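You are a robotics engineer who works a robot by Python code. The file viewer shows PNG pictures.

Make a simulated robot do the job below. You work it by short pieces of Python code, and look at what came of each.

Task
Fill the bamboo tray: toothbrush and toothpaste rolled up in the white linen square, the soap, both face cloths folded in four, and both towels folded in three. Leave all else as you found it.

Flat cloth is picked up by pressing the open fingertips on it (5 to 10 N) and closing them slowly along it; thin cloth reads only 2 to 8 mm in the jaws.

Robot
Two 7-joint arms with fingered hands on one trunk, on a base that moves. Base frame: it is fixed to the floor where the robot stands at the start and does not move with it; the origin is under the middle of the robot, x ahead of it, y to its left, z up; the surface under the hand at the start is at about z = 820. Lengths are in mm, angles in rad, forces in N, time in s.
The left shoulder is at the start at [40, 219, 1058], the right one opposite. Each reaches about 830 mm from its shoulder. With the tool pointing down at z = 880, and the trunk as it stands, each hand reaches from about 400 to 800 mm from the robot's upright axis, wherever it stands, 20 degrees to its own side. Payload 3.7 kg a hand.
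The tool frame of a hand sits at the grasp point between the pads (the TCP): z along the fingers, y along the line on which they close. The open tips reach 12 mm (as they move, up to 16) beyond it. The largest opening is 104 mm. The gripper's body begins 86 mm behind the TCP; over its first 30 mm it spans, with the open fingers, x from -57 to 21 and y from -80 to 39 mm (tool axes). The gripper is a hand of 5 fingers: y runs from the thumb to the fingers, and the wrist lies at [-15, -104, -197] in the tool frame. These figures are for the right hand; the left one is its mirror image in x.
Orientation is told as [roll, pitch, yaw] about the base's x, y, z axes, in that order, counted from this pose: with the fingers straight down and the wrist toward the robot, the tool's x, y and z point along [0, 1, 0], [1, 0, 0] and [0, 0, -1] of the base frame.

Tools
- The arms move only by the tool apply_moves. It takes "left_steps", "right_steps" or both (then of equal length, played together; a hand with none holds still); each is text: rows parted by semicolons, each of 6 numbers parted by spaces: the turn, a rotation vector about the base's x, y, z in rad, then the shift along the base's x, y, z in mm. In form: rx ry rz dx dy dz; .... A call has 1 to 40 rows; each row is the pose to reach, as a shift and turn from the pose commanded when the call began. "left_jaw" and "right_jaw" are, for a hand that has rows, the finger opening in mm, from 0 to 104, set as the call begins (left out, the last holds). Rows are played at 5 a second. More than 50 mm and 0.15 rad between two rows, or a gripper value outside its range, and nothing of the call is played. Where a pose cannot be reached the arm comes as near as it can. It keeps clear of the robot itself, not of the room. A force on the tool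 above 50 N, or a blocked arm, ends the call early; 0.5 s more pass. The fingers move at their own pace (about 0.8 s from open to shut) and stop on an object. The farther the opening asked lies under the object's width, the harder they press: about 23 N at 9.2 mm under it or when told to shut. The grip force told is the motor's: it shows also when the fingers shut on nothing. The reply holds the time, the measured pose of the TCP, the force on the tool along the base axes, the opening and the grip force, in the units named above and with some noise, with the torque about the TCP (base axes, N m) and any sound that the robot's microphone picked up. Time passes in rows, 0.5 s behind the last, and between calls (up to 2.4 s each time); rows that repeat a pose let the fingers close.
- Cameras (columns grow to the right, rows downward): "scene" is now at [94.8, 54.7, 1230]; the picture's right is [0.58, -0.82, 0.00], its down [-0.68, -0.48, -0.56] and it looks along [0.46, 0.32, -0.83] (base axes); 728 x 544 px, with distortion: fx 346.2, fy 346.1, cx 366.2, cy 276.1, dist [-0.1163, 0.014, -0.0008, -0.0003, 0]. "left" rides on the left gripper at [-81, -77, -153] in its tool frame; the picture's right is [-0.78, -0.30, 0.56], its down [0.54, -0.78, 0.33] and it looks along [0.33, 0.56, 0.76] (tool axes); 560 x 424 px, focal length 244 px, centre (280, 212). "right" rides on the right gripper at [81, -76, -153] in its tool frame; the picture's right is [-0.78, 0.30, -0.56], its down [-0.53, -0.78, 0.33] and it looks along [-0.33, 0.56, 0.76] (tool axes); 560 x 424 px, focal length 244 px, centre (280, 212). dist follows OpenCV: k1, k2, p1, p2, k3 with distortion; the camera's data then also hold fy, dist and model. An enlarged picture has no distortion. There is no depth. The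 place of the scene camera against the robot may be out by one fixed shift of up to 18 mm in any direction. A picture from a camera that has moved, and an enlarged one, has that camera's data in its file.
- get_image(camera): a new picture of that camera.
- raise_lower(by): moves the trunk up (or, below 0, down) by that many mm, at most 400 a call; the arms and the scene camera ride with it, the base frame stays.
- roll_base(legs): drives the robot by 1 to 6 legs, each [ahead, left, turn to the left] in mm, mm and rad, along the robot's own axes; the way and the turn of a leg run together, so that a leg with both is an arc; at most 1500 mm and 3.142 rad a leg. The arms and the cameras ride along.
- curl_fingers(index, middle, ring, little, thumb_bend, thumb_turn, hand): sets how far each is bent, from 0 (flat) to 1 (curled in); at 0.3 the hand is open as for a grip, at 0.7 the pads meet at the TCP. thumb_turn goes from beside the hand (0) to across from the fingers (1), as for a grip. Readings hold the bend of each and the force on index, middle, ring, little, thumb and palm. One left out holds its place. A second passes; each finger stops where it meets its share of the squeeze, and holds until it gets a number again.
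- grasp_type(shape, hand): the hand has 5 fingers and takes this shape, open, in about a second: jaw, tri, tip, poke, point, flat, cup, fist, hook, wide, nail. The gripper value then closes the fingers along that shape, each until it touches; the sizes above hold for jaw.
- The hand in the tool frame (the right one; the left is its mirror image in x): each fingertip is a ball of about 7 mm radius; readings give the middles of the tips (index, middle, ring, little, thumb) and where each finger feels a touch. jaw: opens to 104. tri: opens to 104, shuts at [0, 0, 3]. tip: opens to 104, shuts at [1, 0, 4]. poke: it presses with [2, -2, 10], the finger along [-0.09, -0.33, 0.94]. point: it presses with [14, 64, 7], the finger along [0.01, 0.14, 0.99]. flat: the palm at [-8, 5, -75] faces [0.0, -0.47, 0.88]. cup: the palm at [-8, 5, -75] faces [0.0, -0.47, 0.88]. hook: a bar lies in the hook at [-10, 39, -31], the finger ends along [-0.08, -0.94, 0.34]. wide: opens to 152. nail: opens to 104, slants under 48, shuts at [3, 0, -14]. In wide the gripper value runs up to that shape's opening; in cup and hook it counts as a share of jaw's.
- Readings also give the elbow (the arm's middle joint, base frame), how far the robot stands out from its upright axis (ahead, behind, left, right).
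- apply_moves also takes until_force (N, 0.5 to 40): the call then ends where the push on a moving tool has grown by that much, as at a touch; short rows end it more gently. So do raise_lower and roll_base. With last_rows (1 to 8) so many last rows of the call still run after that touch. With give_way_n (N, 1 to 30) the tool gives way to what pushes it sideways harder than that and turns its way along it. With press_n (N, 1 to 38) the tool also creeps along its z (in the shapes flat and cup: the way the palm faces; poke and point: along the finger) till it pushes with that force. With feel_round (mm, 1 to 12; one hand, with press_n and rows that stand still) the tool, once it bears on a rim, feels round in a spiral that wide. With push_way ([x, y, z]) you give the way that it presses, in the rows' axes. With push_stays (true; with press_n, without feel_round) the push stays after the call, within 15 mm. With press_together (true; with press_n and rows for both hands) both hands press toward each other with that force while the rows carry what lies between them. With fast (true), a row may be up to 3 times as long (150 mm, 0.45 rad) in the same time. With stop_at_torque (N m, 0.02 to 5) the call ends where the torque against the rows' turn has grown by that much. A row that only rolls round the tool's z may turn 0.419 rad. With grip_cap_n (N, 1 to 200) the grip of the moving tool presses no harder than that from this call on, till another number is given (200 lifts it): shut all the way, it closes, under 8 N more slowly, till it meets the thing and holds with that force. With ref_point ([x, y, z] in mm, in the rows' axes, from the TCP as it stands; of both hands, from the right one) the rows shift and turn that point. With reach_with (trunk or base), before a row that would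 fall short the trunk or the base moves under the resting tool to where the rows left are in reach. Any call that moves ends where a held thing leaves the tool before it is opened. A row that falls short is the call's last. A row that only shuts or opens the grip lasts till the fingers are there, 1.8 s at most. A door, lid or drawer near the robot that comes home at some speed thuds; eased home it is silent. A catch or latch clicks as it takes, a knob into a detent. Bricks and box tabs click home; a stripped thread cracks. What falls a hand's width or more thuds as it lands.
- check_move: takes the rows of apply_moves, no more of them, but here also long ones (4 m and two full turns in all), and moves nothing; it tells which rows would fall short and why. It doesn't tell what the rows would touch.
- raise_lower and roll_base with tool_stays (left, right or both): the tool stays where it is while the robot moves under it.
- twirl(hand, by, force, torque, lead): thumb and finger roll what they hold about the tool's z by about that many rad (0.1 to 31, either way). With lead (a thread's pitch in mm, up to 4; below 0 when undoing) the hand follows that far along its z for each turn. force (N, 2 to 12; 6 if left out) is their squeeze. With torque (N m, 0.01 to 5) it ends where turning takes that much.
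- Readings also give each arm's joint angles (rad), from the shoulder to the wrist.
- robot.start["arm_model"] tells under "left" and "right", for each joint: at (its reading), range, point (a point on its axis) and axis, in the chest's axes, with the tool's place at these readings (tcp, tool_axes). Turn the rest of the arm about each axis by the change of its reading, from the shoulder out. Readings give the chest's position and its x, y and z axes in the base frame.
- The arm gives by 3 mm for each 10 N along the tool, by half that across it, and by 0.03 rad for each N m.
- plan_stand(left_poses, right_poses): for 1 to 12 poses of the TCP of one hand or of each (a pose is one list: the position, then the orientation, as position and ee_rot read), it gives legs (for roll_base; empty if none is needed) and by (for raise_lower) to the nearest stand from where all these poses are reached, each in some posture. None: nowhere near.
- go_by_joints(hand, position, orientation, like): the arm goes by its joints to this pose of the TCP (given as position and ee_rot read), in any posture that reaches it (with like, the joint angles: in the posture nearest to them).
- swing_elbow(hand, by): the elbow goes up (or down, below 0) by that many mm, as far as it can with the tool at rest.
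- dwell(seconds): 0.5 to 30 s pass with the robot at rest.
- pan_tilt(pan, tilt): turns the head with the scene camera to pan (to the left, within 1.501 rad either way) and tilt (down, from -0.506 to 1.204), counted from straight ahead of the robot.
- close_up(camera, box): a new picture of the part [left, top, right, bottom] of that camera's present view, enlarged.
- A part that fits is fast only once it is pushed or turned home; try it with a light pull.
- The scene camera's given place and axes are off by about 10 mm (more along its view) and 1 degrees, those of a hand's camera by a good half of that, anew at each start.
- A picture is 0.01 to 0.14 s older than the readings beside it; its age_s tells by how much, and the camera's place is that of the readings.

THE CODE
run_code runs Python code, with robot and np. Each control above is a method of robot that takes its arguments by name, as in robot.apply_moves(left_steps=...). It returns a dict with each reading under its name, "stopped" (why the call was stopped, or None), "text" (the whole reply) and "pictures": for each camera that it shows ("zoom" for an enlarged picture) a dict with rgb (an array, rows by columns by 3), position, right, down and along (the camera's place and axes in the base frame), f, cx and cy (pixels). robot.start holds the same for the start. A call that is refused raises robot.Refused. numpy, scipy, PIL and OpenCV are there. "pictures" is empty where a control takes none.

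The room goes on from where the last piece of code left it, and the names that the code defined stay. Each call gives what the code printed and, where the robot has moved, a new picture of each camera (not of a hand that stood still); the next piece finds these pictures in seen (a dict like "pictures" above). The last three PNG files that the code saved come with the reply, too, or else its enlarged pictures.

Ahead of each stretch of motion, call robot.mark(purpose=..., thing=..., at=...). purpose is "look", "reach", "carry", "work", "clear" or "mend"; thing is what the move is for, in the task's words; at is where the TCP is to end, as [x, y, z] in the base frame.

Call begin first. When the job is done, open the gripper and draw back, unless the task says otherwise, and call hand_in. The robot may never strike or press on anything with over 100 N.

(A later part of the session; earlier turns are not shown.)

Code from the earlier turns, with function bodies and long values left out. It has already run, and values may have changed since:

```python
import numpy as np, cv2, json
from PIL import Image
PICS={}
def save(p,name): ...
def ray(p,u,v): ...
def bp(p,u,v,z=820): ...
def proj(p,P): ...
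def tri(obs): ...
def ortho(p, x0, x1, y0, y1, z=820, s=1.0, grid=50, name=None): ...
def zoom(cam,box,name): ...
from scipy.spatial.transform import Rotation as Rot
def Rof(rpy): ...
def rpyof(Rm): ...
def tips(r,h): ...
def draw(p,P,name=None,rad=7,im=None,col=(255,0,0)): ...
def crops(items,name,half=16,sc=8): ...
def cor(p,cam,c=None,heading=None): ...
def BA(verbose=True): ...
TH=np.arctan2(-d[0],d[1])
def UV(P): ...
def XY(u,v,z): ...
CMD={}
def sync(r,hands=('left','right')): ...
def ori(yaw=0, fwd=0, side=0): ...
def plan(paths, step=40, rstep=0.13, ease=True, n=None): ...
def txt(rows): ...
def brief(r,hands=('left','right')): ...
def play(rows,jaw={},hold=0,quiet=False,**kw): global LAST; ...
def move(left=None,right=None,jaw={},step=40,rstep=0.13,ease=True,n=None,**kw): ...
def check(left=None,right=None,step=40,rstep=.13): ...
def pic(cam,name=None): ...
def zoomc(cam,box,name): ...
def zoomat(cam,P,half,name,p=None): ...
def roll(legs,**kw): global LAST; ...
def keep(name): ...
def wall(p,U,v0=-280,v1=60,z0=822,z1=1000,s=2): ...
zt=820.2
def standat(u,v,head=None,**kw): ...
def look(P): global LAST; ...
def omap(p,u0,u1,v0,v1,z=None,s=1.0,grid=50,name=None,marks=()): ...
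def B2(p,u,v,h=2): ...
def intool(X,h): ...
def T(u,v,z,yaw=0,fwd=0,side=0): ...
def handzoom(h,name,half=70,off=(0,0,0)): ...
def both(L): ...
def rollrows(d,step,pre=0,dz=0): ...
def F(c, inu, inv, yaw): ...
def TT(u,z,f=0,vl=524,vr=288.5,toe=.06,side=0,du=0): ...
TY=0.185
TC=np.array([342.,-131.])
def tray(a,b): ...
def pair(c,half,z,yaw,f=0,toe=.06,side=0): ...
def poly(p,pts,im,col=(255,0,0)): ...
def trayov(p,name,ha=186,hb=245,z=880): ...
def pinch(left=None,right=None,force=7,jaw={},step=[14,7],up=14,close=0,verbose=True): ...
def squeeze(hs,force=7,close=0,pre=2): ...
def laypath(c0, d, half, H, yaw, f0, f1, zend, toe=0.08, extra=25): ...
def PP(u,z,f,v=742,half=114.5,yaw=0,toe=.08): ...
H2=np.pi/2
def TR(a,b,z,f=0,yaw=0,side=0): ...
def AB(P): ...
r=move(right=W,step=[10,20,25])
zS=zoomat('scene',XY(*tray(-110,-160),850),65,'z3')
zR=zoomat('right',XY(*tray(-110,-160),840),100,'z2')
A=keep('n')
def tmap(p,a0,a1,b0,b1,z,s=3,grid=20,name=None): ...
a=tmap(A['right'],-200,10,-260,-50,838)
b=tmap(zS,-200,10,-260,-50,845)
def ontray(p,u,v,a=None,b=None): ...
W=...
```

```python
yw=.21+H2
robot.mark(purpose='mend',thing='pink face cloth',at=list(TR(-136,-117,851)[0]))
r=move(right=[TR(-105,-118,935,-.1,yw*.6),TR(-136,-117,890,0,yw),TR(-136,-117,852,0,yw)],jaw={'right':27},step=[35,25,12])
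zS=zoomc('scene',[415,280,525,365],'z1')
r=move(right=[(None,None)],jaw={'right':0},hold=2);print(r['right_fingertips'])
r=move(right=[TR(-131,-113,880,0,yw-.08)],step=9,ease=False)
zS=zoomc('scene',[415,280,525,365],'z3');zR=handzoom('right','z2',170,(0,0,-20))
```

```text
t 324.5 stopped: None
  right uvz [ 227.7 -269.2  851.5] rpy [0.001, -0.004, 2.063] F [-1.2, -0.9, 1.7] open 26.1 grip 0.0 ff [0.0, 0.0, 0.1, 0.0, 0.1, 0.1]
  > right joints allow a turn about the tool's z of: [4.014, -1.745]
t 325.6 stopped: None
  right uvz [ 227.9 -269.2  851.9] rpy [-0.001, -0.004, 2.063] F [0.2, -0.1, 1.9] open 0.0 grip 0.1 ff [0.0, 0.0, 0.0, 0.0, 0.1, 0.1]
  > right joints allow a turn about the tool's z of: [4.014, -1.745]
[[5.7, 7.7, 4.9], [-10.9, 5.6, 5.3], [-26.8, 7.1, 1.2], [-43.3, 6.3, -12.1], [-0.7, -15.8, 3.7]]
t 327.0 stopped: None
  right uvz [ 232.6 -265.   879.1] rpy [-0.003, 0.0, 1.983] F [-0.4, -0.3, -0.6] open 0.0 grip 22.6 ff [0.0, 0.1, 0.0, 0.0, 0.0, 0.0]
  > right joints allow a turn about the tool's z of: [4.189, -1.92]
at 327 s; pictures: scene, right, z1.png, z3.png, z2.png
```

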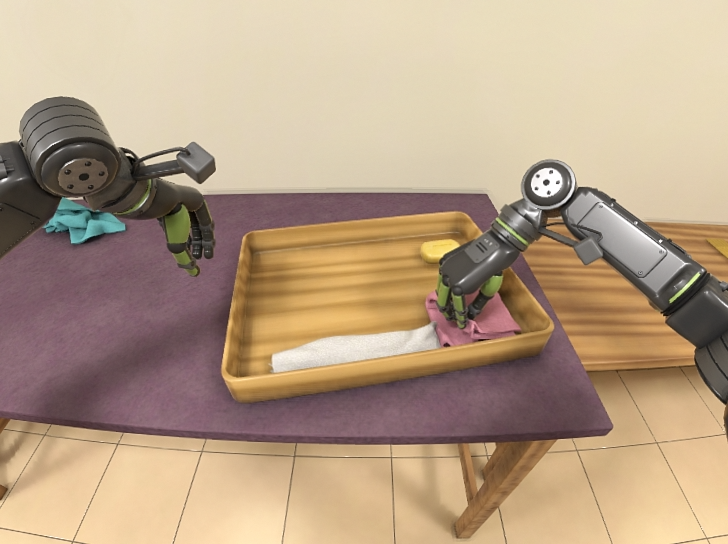

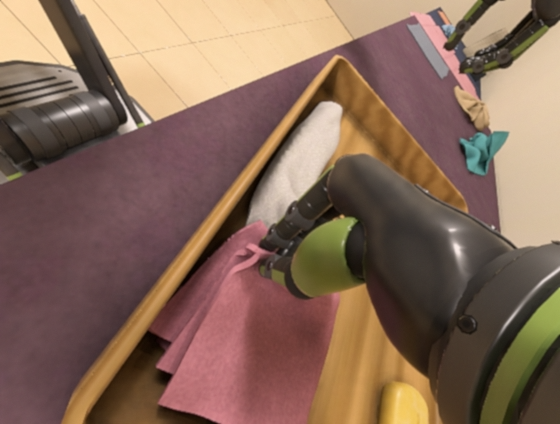

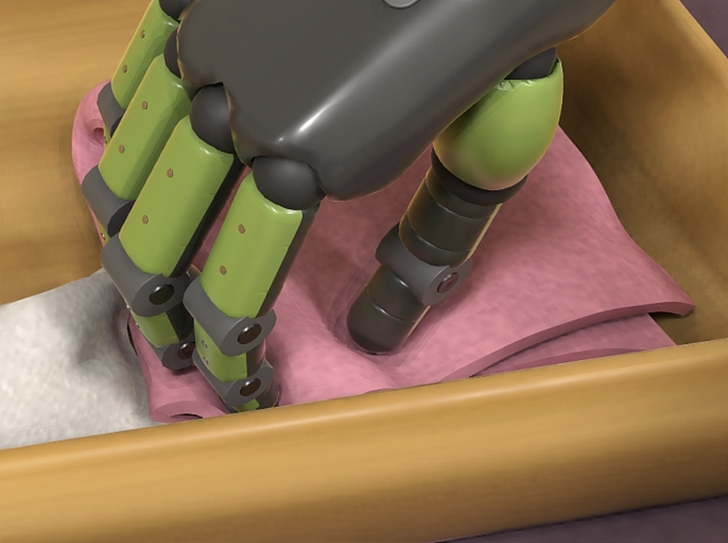

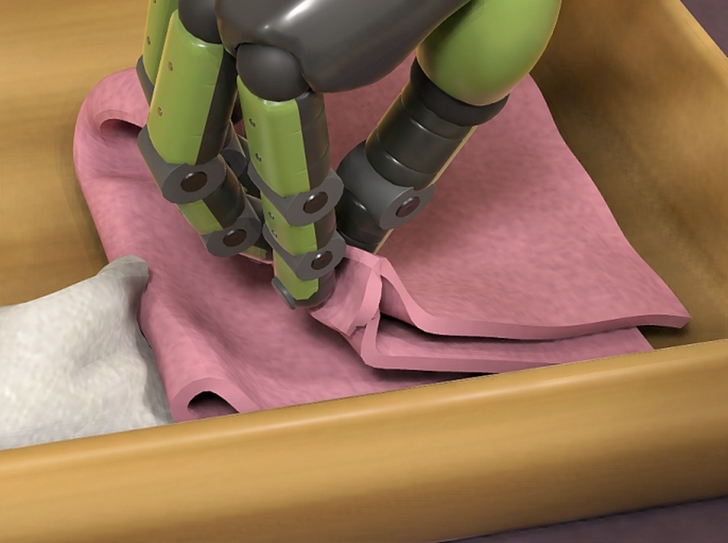

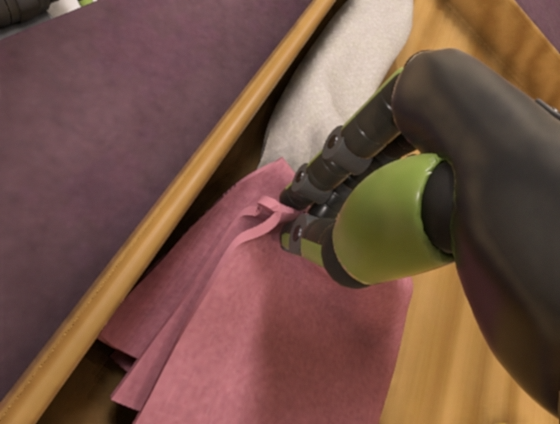

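```python
r=move(right=[TR(-128,-98,890,0,yw-.22),TR(-134,-86,872,0,yw-.33)],step=8,rstep=.07)
zS=zoomc('scene',[415,280,525,365],'z3');zR=zoomat('right',XY(*tray(-130,-160),835),130,'z2');p=pic('right')
tmap(p,-200,10,-260,-50,833,name='o1');
```

```text
t 328.9 stopped: None
  right uvz [ 224.9 -237.6  871.1] rpy [-0.003, -0.003, 1.734] F [0.2, 0.0, -0.8] open 0.0 grip 23.0 ff [0.0, 0.0, 0.1, 0.0, 0.1, 0.0]
  > right joints allow a turn about the tool's z of: [3.665, -2.269]
at 329 s; pictures: scene, right, z3.png, z2.png, o1.png
```

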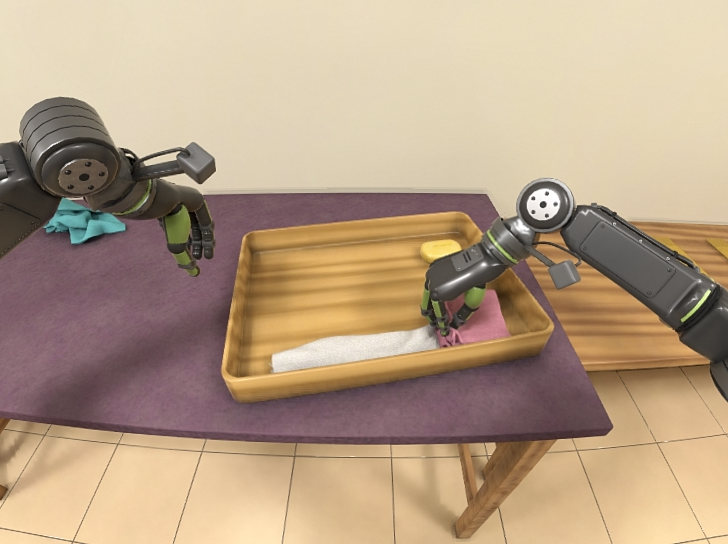

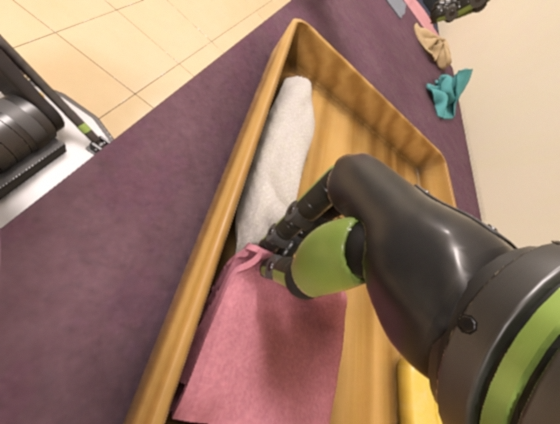

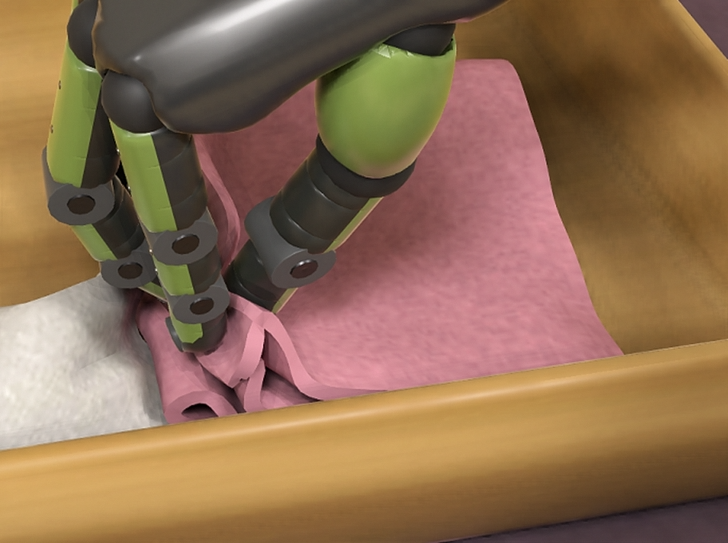

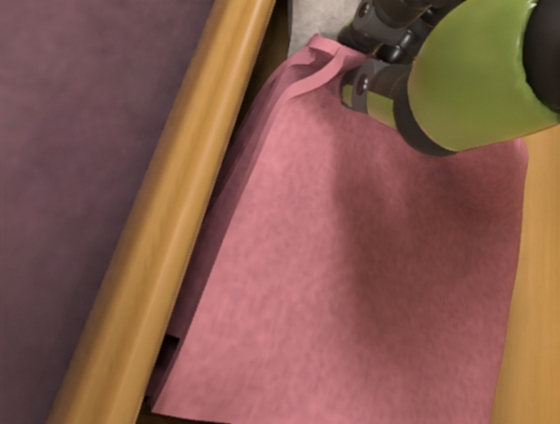

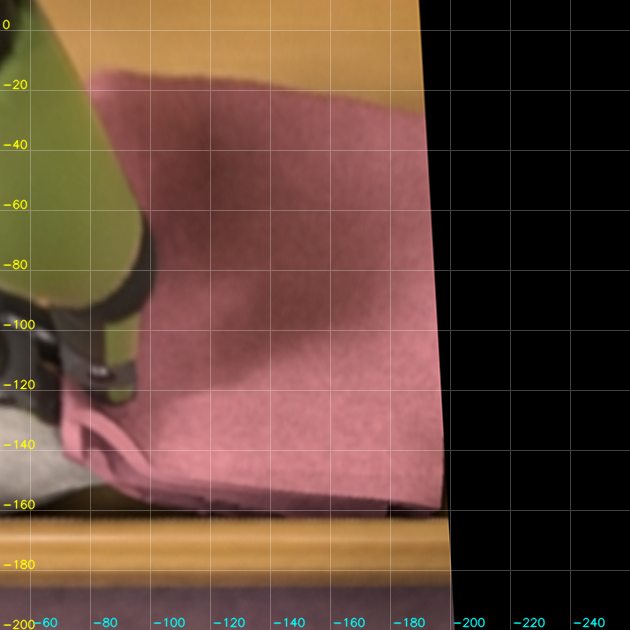

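```python
print(CMD)
p=pic('scene')
zoomat('scene', XY(*tray(-100,-140),845), 160, 'z1')
```

```text
{'left': (array([226.5, 139. , 990.1]), array([[-0.1,  1. ,  0. ],
       [ 1. ,  0.1,  0. ],
       [ 0. ,  0. , -1. ]])), 'right': (array([ 249.1, -216.2,  872. ]), array([[-1. , -0.2,  0. ],
       [-0.2,  1. ,  0. ],
       [ 0. , -0. , -1. ]]))}
at 329 s; pictures: z1.png
```

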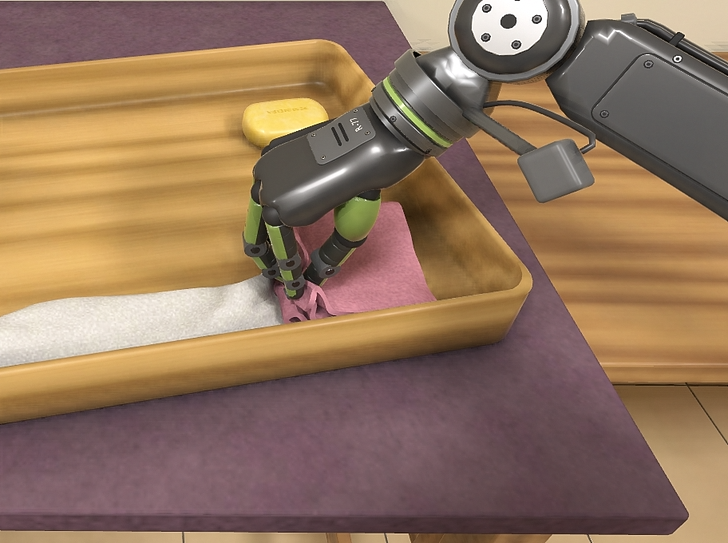

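```python
yw=.21+H2
robot.mark(purpose='clear',thing='pink face cloth',at=list(map(float,TR(-130,-86,1000)[0])))
r=move(right=[TR(-134,-86,863,0,yw-.33)],step=10,n=2,quiet=True)
r=move(right=[(None,None)],hold=2,jaw={'right':26},quiet=True)
r=move(right=[TR(-134,-86,895,0,yw-.33),TR(-110,-100,1000,0,yw-.9)],step=[12,35])
```

```text
t 333.7 stopped: None
  right uvz [ 252.8 -247.3  998.5] rpy [-0.001, -0.001, 1.167] F [-0.3, -0.8, 0.7] open 26.2 grip 0.0 ff [0.1, 0.1, 0.0, 0.0, 0.0, 0.0]
  > right joints allow a turn about the tool's z of: [3.316, -1.396]
at 334 s; pictures: scene, right
```

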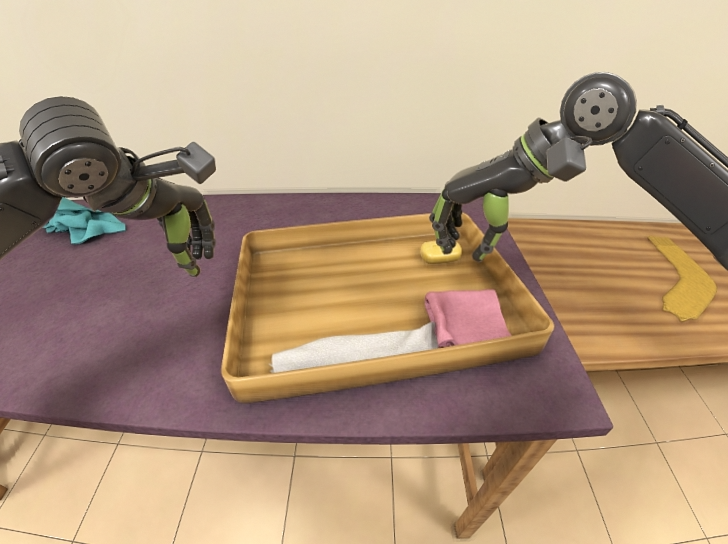

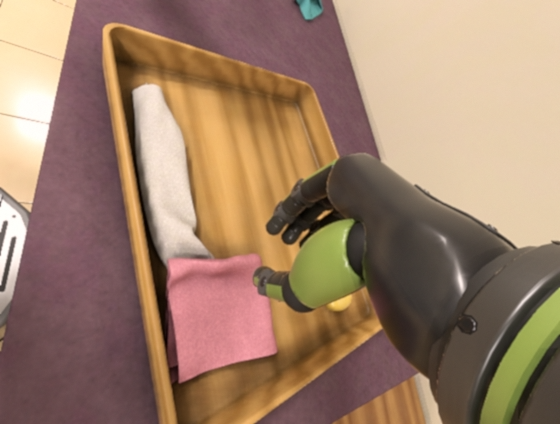

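```python
K=keep('pinkdone')
tmap(K['right'],-200,60,-260,0,840,s=3,name='z1')
zoomat('scene', XY(*tray(-100,-140),845), 80, 'z2')
zoomc('right',[120,220,320,400],'z3')
```

```text
at 334 s; pictures: z1.png, z2.png, z3.png
```

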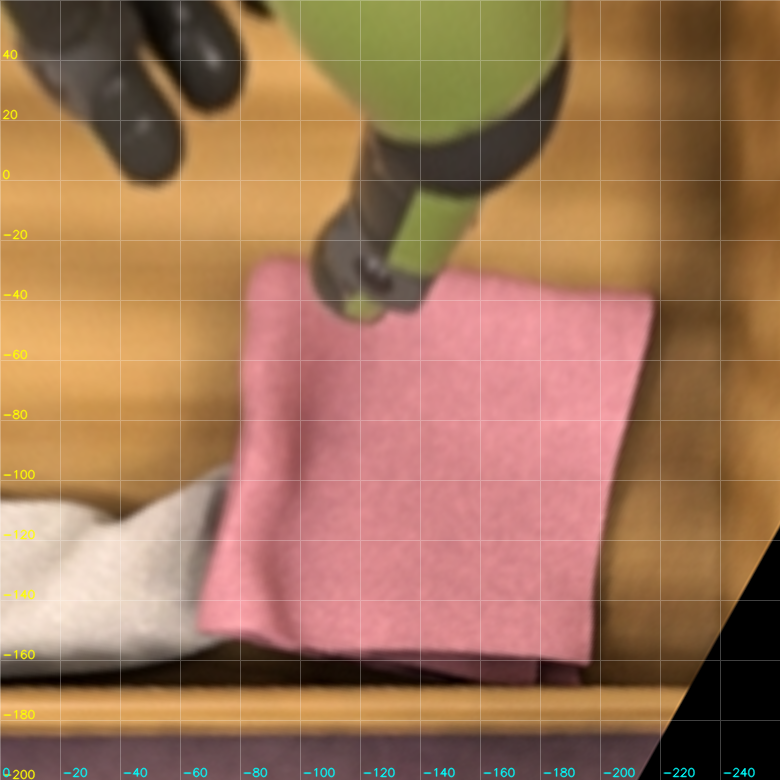

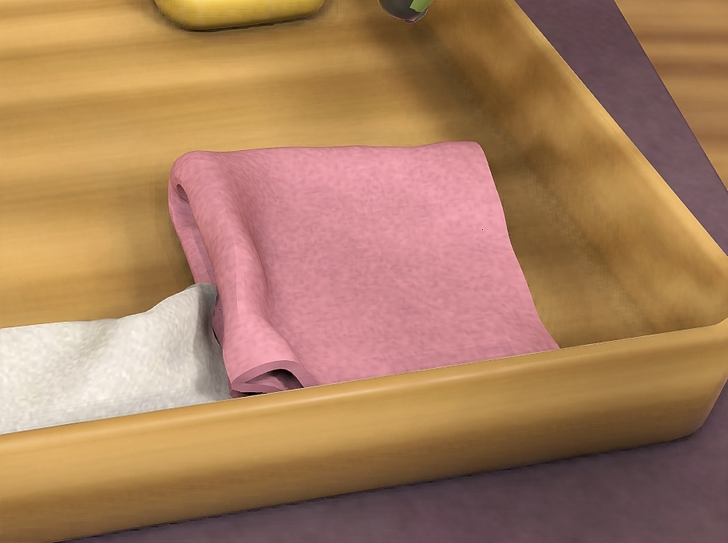

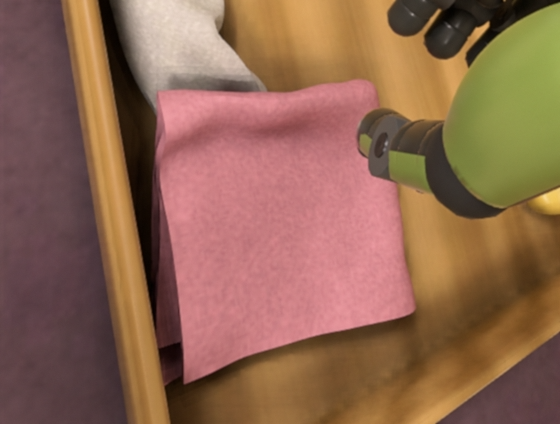

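```python
robot.mark(purpose='look',thing='second face cloth',at=list(map(float,CMD['right'][0])))
r=robot.pan_tilt(pan=0.9,tilt=0.7);LAST=r
print(r['text'][:3000])
```

```text
clock: 335.3
left_position: [226.4, 138.6, 990.3]
left_ee_rot: [0.001, -0.008, 0.099]
left_ft_force: [0.7, 0.1, 0.2]
left_ft_torque: [0.0, -0.03, 0.0]
left_opening: 22.8
left_gripper_force: 0.1
left_shape: jaw
left_bend: [0.62, 0.62, 0.61, 0.61, 0.61, 1.0]
left_finger forces: [0.0, 0.0, 0.1, 0.0, 0.1, 0.0]
left_fingertips: [[-6.3, 17.8, 4.2], [11.4, 17.6, 3.9], [27.7, 17.6, -0.4], [43.2, 20.7, -11.7], [0.5, -19.1, 2.3]]
left_joint angles: [1.613, 0.946, -1.18, 1.95, 1.208, -1.583, 0.927]
left_elbow: [-59.9, 348.8, 1075.8]
right_position: [274.8, -221.8, 998.5]
right_ee_rot: [0.001, -0.001, 1.167]
right_ft_force: [0.3, -0.3, 0.2]
right_ft_torque: [0.02, 0.03, 0.03]
right_opening: 26.2
right_gripper_force: 0.1
right_shape: jaw
right_bend: [0.6, 0.6, 0.6, 0.6, 0.6, 1.0]
right_finger forces: [0.0, 0.0, 0.1, 0.1, 0.0, 0.0]
right_fingertips: [[6.6, 19.9, 4.2], [-11.6, 19.5, 4.3], [-26.7, 20.1, 0.5], [-43.6, 23.0, -12.5], [-0.2, -21.6, 3.6]]
right_joint angles: [1.623, 0.761, -1.194, 1.597, 1.751, -1.347, -0.197]
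right_elbow: [74.8, -533.0, 1080.4]
trunk travel left (down, up): [-296.0, 175.0]
robot x, y, heading: [-250.7, -140.2, 0.102]
stands out: [582.0, 400.0, 540.0, 500.0]
chest position: [-247.7, -139.3, 1057.4]
chest axes: [[0.9946, 0.1041, -0.0018], [-0.1041, 0.9946, -0.0005], [0.0017, 0.0007, 1.0]]
head pan, tilt: [0.901, 0.698]
at 335 s; pictures: scene
```

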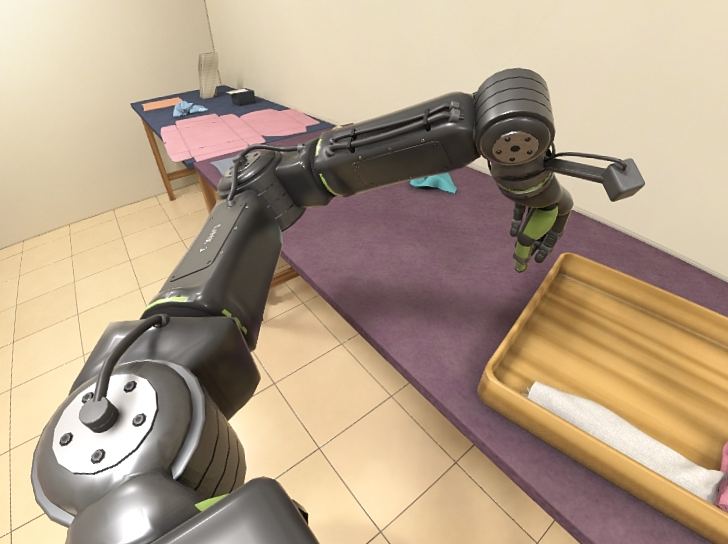

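```python
robot.mark(purpose='reach',thing='second face cloth',at=list(map(float,XY(240,950,1000))))
r=standat(-320,1060)
r=robot.pan_tilt(pan=0.0,tilt=0.72);LAST=r
brief(r)
```

```text
base [-429.4, 1018.3, 0.112] None
stand uv [-324.7 1056.3] 0.011185128305083766
t 343.6 stopped: None
  left uvz [ 171.6 1291.1  989.1] rpy [0.003, -0.007, 0.11] F [0.0, -0.5, -0.5] open 22.8 grip 0.1 ff [0.0, 0.0, 0.1, 0.0, 0.0, 0.0]
  right uvz [187.6 929.1 998.5] rpy [-0.001, -0.001, 1.18] F [-0.7, -0.9, 0.0] open 26.2 grip 0.0 ff [0.1, 0.0, 0.1, 0.0, 0.0, 0.1]
at 344 s; pictures: scene, right, left
```

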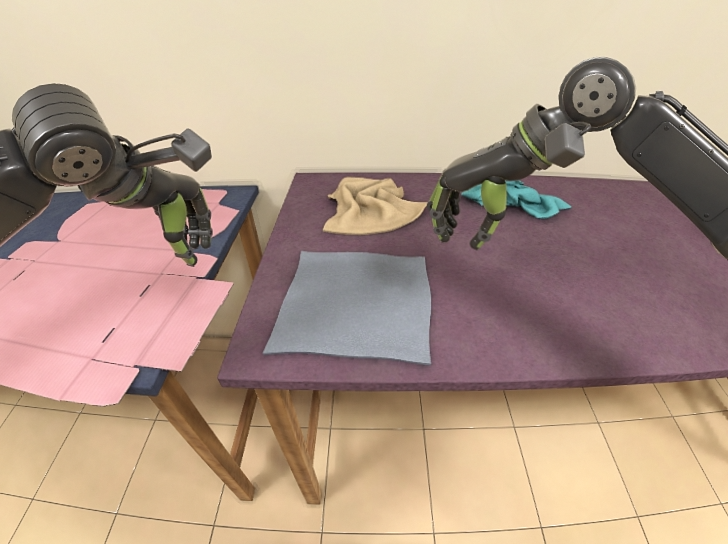

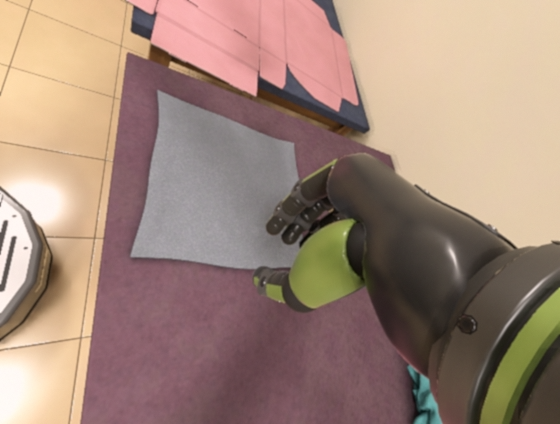

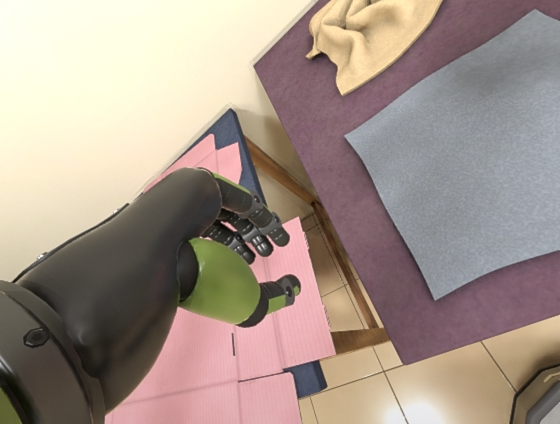

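```python
K=keep('blue0')
z=zoomc('scene',[240,220,460,385],'z0')
omap(z,70,420,900,1250,z=zt+3,s=2.4,grid=20,name='z1')
omap(K['left'],70,420,900,1250,z=zt+3,s=2.4,grid=20,name='z2')
zt1=zoomc('scene',[305,160,445,265],'z3');PICS['tan0']=zt1
```

```text
at 344 s; pictures: z1.png, z2.png, z3.png
```

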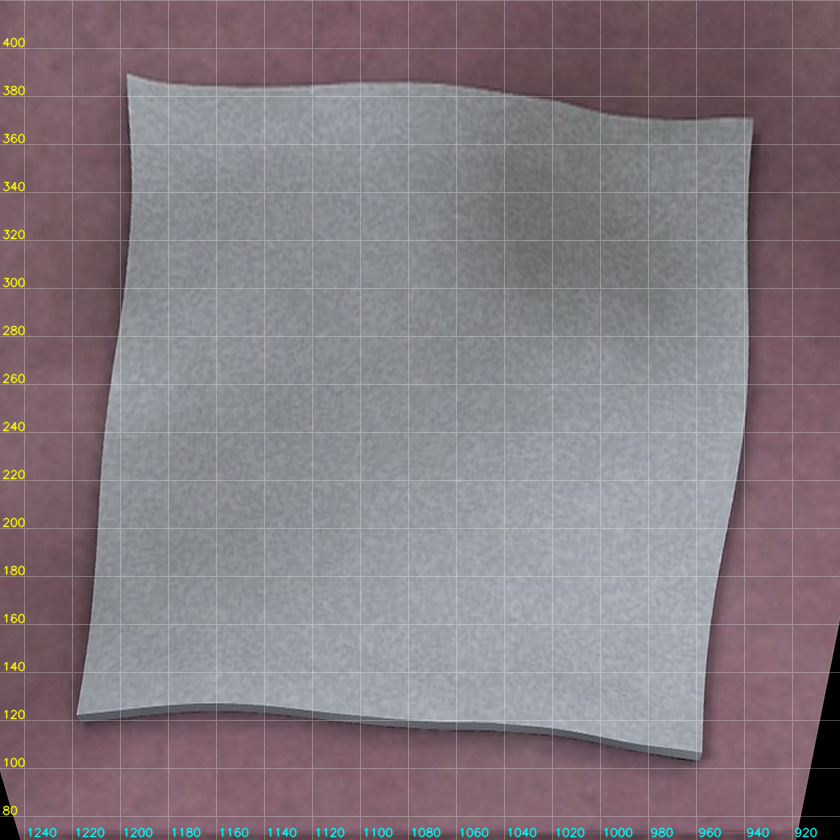

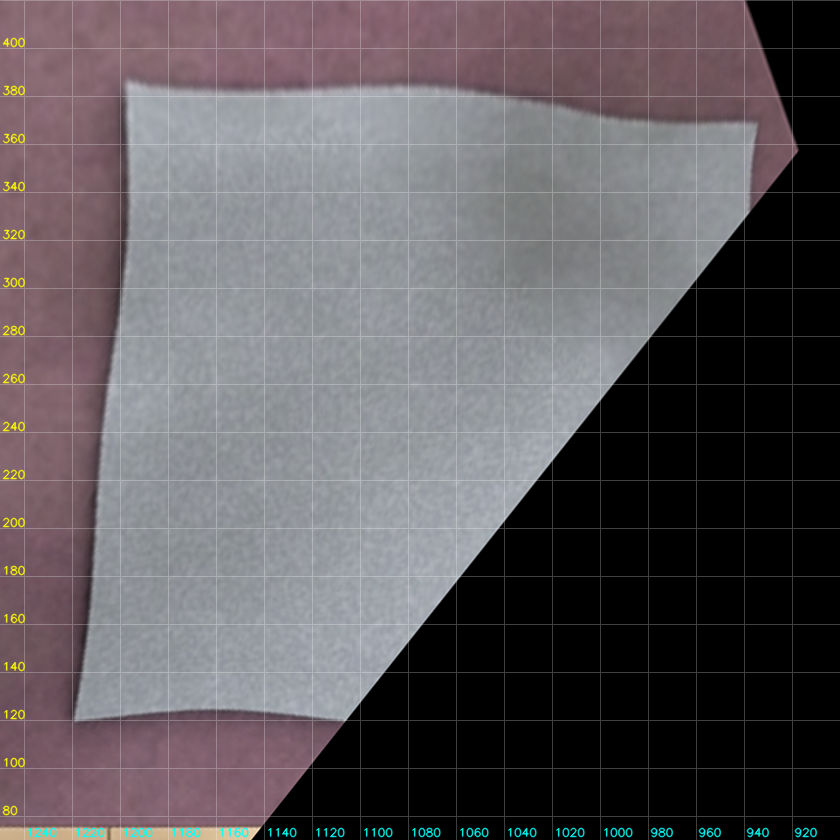

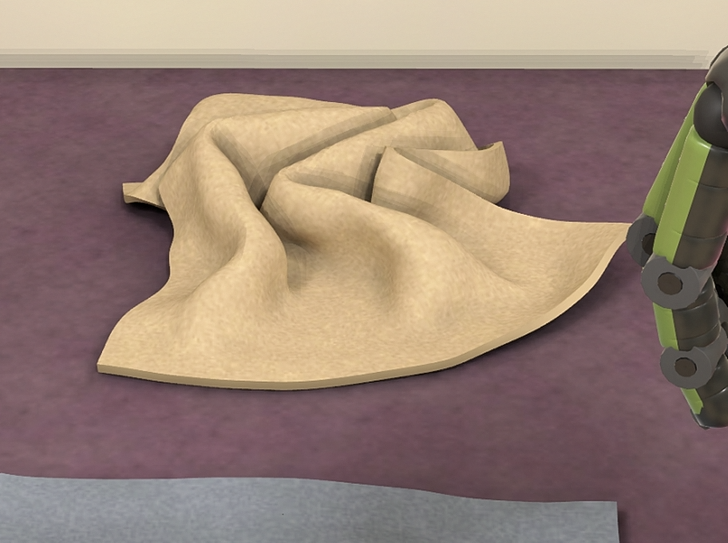

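```python
c=(247.5,1073);yb=-.065
W=[pair(c,125,930,yb,0,.06),pair(c,111.5,856,yb,0,.06)]
check(**both(W))
robot.mark(purpose='reach',thing='second face cloth',at=list(map(float,W[-1]['right'][0])))
r=move(**both(W),jaw={'left':44,'right':44},step=[40,25])
K=keep('blue1')
handzoom('left','z1',90,(0,0,-20));handzoom('right','z2',90,(0,0,-20))
for h in('left','right'): print(h,np.array([UV(t) for t in tips(r,h)]))
```

```text
17 rows: every row is in reach
left fingertips at the last pose, as now bent (base frame): [[151.0, 1198.0, 853.0], [151.0, 1215.0, 853.0], [152.0, 1232.0, 857.0], [155.0, 1247.0, 869.0], [114.0, 1205.0, 854.0]]
right fingertips at the last pose, as now bent (base frame): [[162.0, 988.0, 852.0], [163.0, 971.0, 852.0], [165.0, 955.0, 855.0], [169.0, 940.0, 868.0], [121.0, 978.0, 853.0]]
t 348.0 stopped: None
  left uvz [ 253.9 1185.   856.1] rpy [0.005, 0.005, -0.023] F [-0.7, 0.4, -0.6] open 43.9 grip 0.0 ff [0.0, 0.1, 0.0, 0.1, 0.0, 0.0]
  right uvz [240.5 960.7 855. ] rpy [0.001, 0.004, 0.097] F [0.4, 0.3, 0.1] open 42.6 grip 0.0 ff [0.1, 0.0, 0.0, 0.0, 0.0, 0.1]
  > left joints allow a turn about the tool's z of: [1.92, -2.094]
  > right joints allow a turn about the tool's z of: [2.094, -2.269]
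left [[ 281.5 1175.1  852.1]
 [ 284.2 1191.9  851.6]
 [ 286.6 1209.5  854.1]
 [ 290.1 1223.2  868.1]
 [ 223.8 1188.6  853.8]]
right [[269.2 966.8 851.5]
 [269.1 949.8 850.9]
 [269.4 933.9 854.3]
 [272.8 917.5 866.7]
 [210.4 961.1 852.1]]
at 348 s; pictures: scene, right, left, z1.png, z2.png
```

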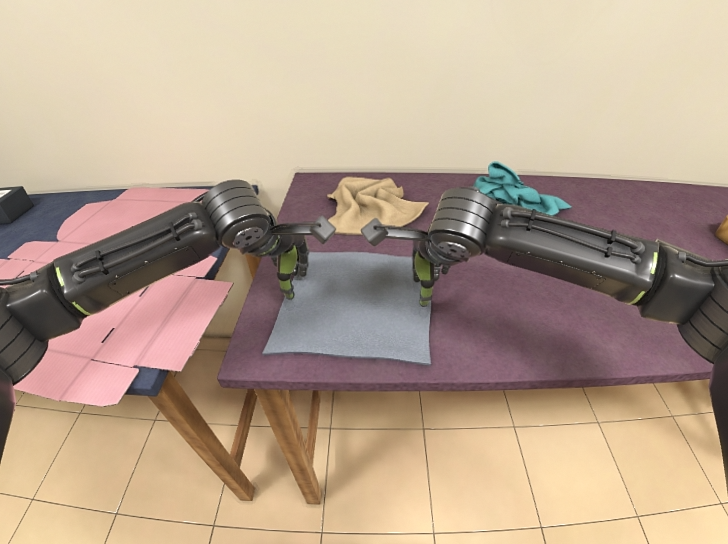

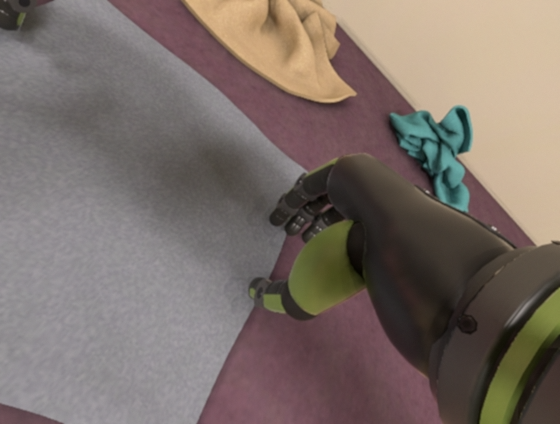

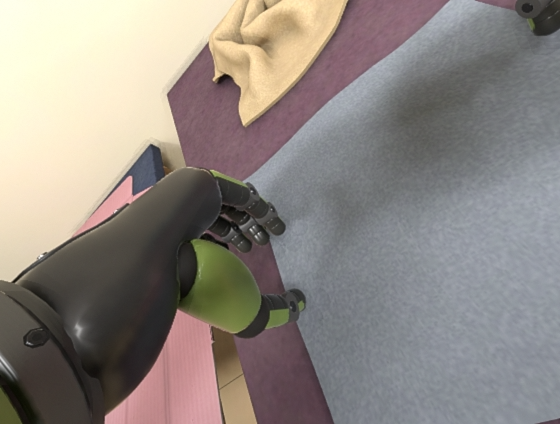

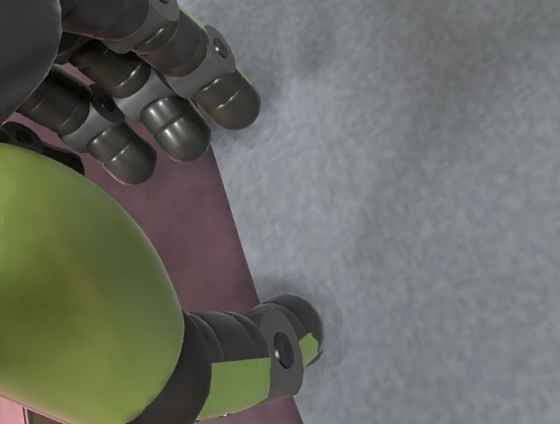

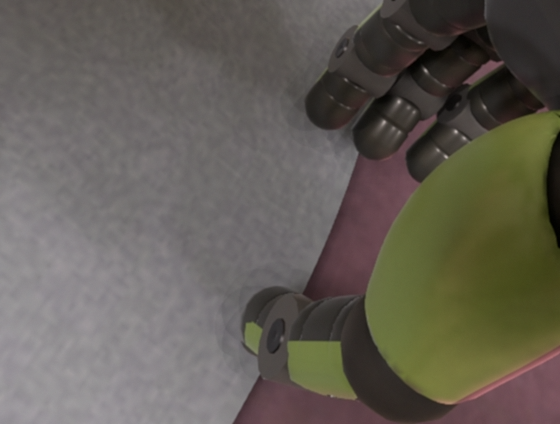

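```python
robot.mark(purpose='work',thing='second face cloth',at=list(map(float,pair(c,111.5,836,yb)['right'][0])))
r=move(**both([pair(c,111.5,844,yb,0,.06),pair(c,111.5,836,yb,0,.06)]),step=[12,7],quiet=True)
r=squeeze(['left','right'],7)
r=move(**both([pair((252,1073),112.5,868,yb,0.05,.07)]),step=14)
sync(r)
handzoom('left','z1',90,(0,0,-10));handzoom('right','z2',90,(0,0,-10))
```

```text
{'left': (array([ 253.5, 1184.9,  833.4]), 7.1), 'right': (array([240.1, 961.1, 833.9]), 6.5)}
t 352.6 stopped: None
  left uvz [ 254.6 1184.8  836.9] rpy [0.001, -0.005, -0.021] F [0.6, 0.2, 7.8] open 0.0 grip 23.0 ff [0.0, 0.0, 0.0, 0.0, 0.1, 0.0]
  right uvz [239.9 961.4 834.4] rpy [0.003, 0.001, 0.1] F [-1.7, 0.1, 7.2] open 0.2 grip 22.8 ff [0.1, 0.0, 0.0, 0.0, 0.0, 0.0]
  > left joints allow a turn about the tool's z of: [1.92, -2.094]
  > right joints allow a turn about the tool's z of: [2.094, -2.269]
[-6.8, 4.7, 5.6] [12.2, 5.0, 5.4] [-0.1, -11.3, 3.9]
[5.6, 4.2, 5.1] [-12.0, 3.5, 3.5] [-0.3, -11.4, 4.4]
t 354.1 stopped: None
  left uvz [ 258.7 1184.6  864.8] rpy [0.003, -0.045, -0.034] F [-0.4, -0.5, 1.0] open 0.0 grip 23.4 ff [0.0, 0.0, 0.1, 0.0, 0.0, 0.1]
  right uvz [244.8 961.5 867.2] rpy [0.001, -0.054, 0.096] F [0.0, 1.7, 0.1] open 0.2 grip 22.6 ff [0.0, 0.1, 0.0, 0.0, 0.1, 0.1]
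  > left joints allow a turn about the tool's z of: [1.92, -2.269]
  > right joints allow a turn about the tool's z of: [2.094, -2.443]
at 354 s; pictures: scene, right, left, z1.png, z2.png
```

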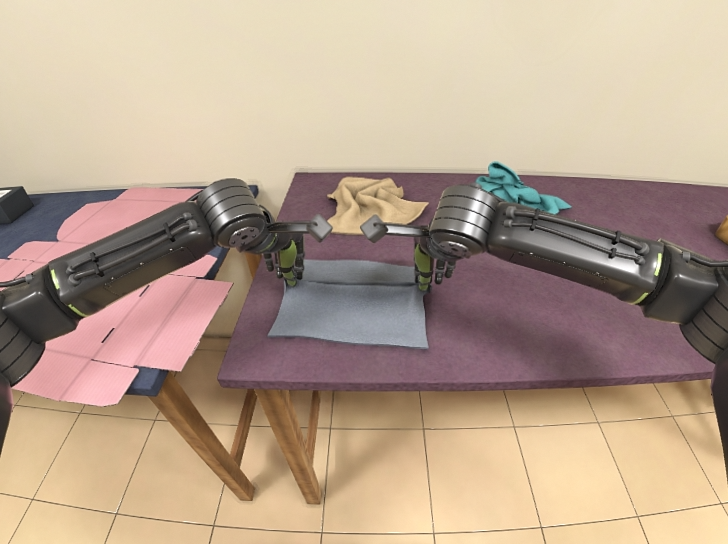

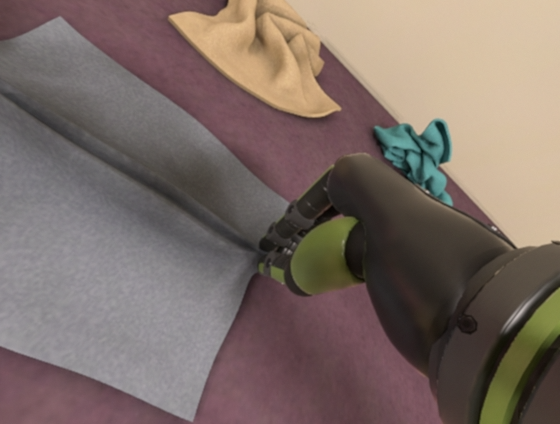

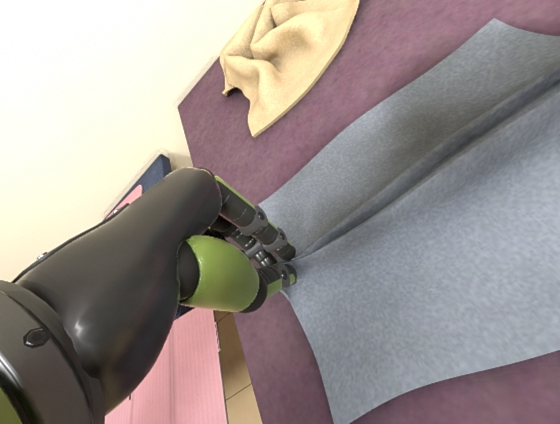

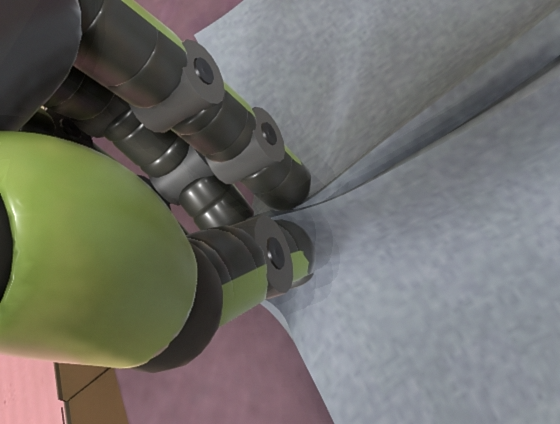

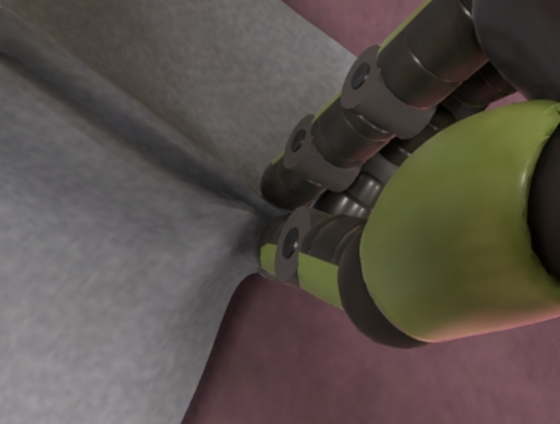

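```python
V=1065
robot.mark(purpose='work',thing='second face cloth',at=list(map(float,PP(172,846,.6,V)['right'][0])))
W=[PP(275,925,.15,1070,113.5,-.04),PP(315,962,.33,V,114.5,-.01),PP(345,960,.45,V)]
r=move(**both(W),step=28,rstep=.1)
zoomc('scene',[250,180,470,345],'z1')
```

```text
t 356.0 stopped: None
  left uvz [ 343.7 1179.1  961.7] rpy [-0.001, -0.45, 0.013] F [1.0, -2.8, -0.1] open 0.0 grip 23.2 ff [0.0, 0.0, 0.1, 0.0, 0.1, 0.0]
  right uvz [345.3 951.1 960.4] rpy [-0.005, -0.442, 0.189] F [-0.2, 3.3, 0.0] open 0.2 grip 22.9 ff [0.0, 0.0, 0.0, 0.0, 0.0, 0.0]
  > left joints allow a turn about the tool's z of: [1.92, -1.92]
  > right joints allow a turn about the tool's z of: [1.92, -1.92]
at 356 s; pictures: scene, right, left, z1.png
```

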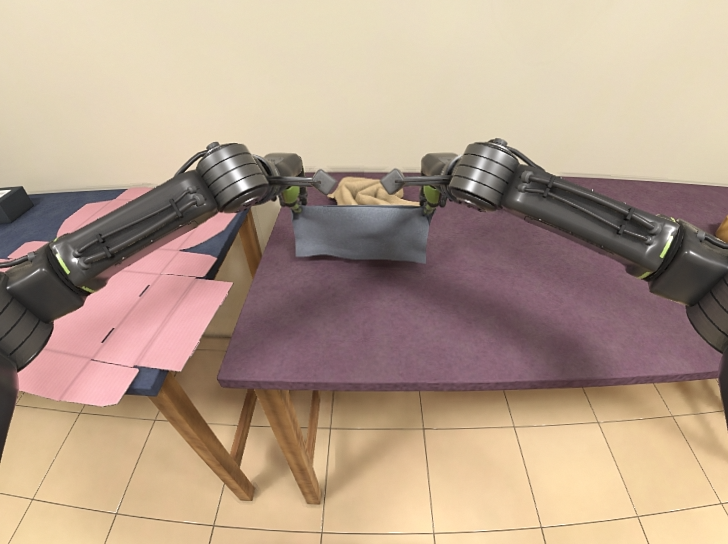

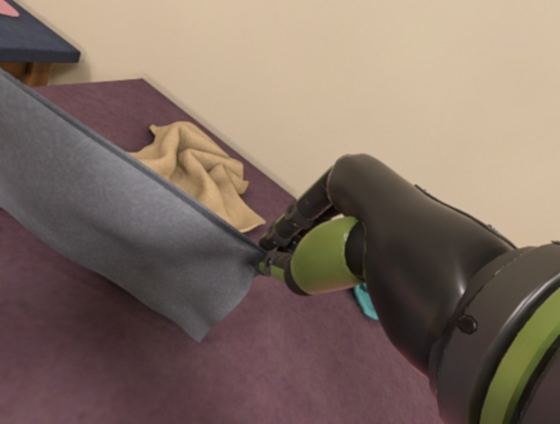

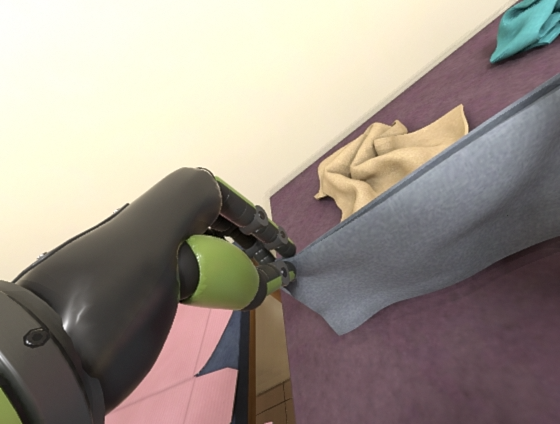

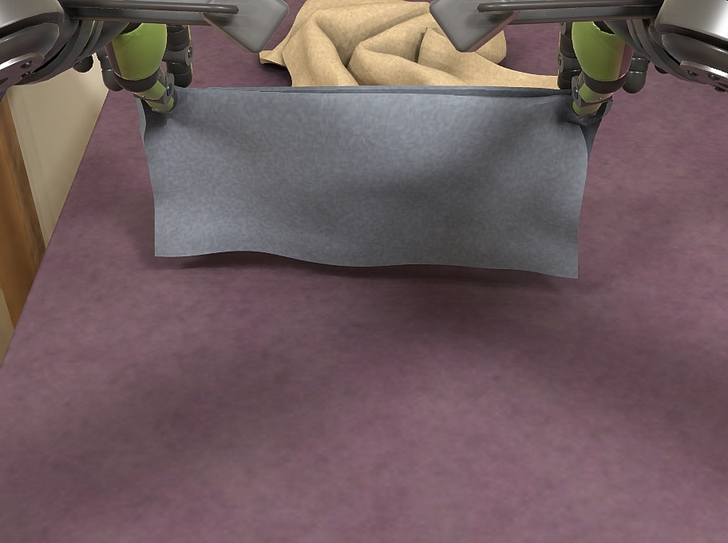

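```python
W=[PP(325,937,.5,V),PP(283,921,.52,V),PP(238,894,.55,V),PP(198,865,.58,V),PP(172,846,.6,V)]
r=move(**both(W),step=22)
zoomc('scene',[250,220,470,385],'z1')
```

```text
t 360.9 stopped: None
  left uvz [ 172.3 1179.3  846.2] rpy [-0.005, -0.603, 0.022] F [0.4, -2.5, -0.1] open 0.0 grip 22.7 ff [0.0, 0.0, 0.0, 0.0, 0.0, 0.0]
  right uvz [172.1 949.7 847.1] rpy [-0.003, -0.6, 0.183] F [-0.7, 2.0, -0.7] open 0.2 grip 22.8 ff [0.1, 0.0, 0.1, 0.0, 0.0, 0.0]
  > left joints allow a turn about the tool's z of: [1.396, -1.396]
  > right joints allow a turn about the tool's z of: [0.698, -1.396]
at 361 s; pictures: scene, right, left, z1.png
```

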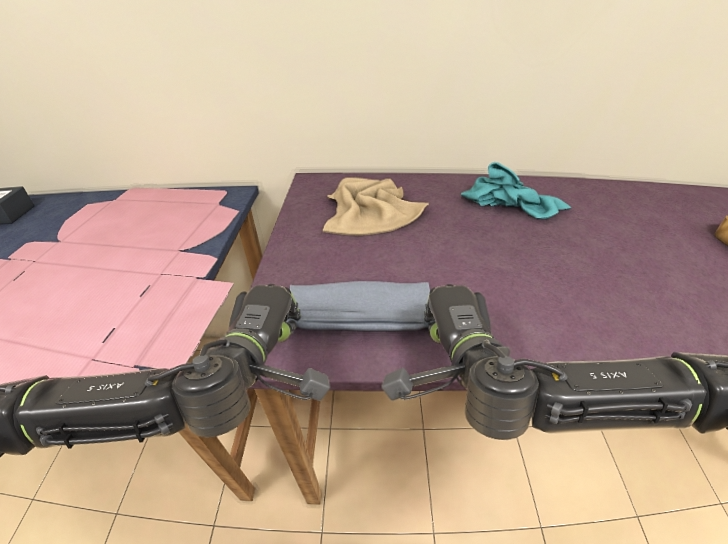

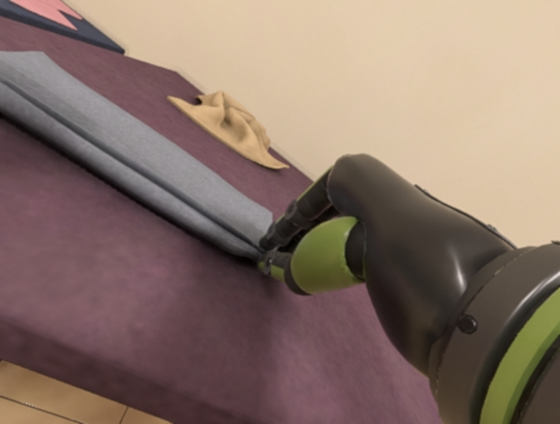

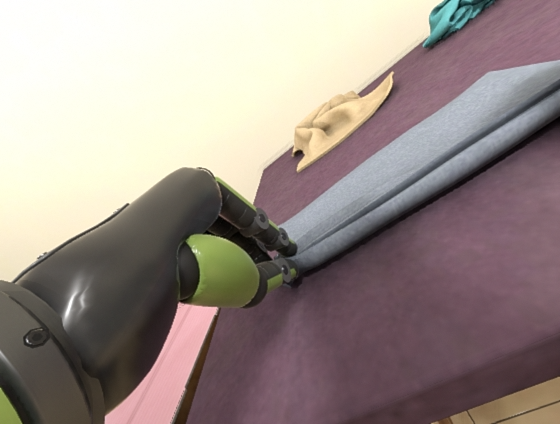

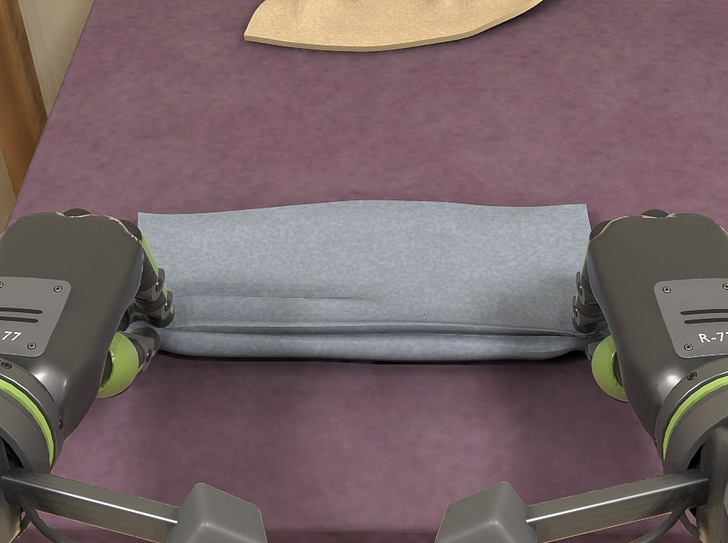

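```python
robot.mark(purpose='clear',thing='second face cloth',at=list(map(float,XY(170,830,1010))))
r=move(left=[(None,None)],right=[(None,None)],hold=1,jaw={'left':24,'right':24},quiet=True)
a=PP(150,872,.55,V,120)
Wl=[a['left'],T(165,1210,925,-.35,.3),T(215,1215,965,-.9,.05)]
Wr=[a['right'],T(145,900,940,.1,.3),T(160,830,1010,.1,0.05)]
r=move(left=Wl,right=Wr,step=[14,32,40])
K=keep('blue2')
z=zoomc('scene',[250,230,470,395],'z0')
omap(z,100,360,900,1230,z=zt+7,s=2.6,grid=20,name='z1')
omap(K['left'],100,360,900,1230,z=zt+7,s=2.6,grid=20,name='z2')
```

```text
t 365.0 stopped: None
  left uvz [ 214.  1215.1  964.6] rpy [-0.003, -0.054, -0.801] F [0.2, 0.3, -0.7] open 24.7 grip 0.1 ff [0.1, 0.1, 0.0, 0.0, 0.0, 0.0]
  right uvz [ 159.7  828.1 1011.2] rpy [-0.004, -0.046, 0.208] F [0.2, -0.6, -0.2] open 24.9 grip 0.1 ff [0.0, 0.0, 0.0, 0.1, 0.0, 0.1]
  > left joints allow a turn about the tool's z of: [1.396, -3.142]
  > right joints allow a turn about the tool's z of: [2.618, -3.142]
at 365 s; pictures: scene, right, left, z0.png, z1.png, z2.png
```

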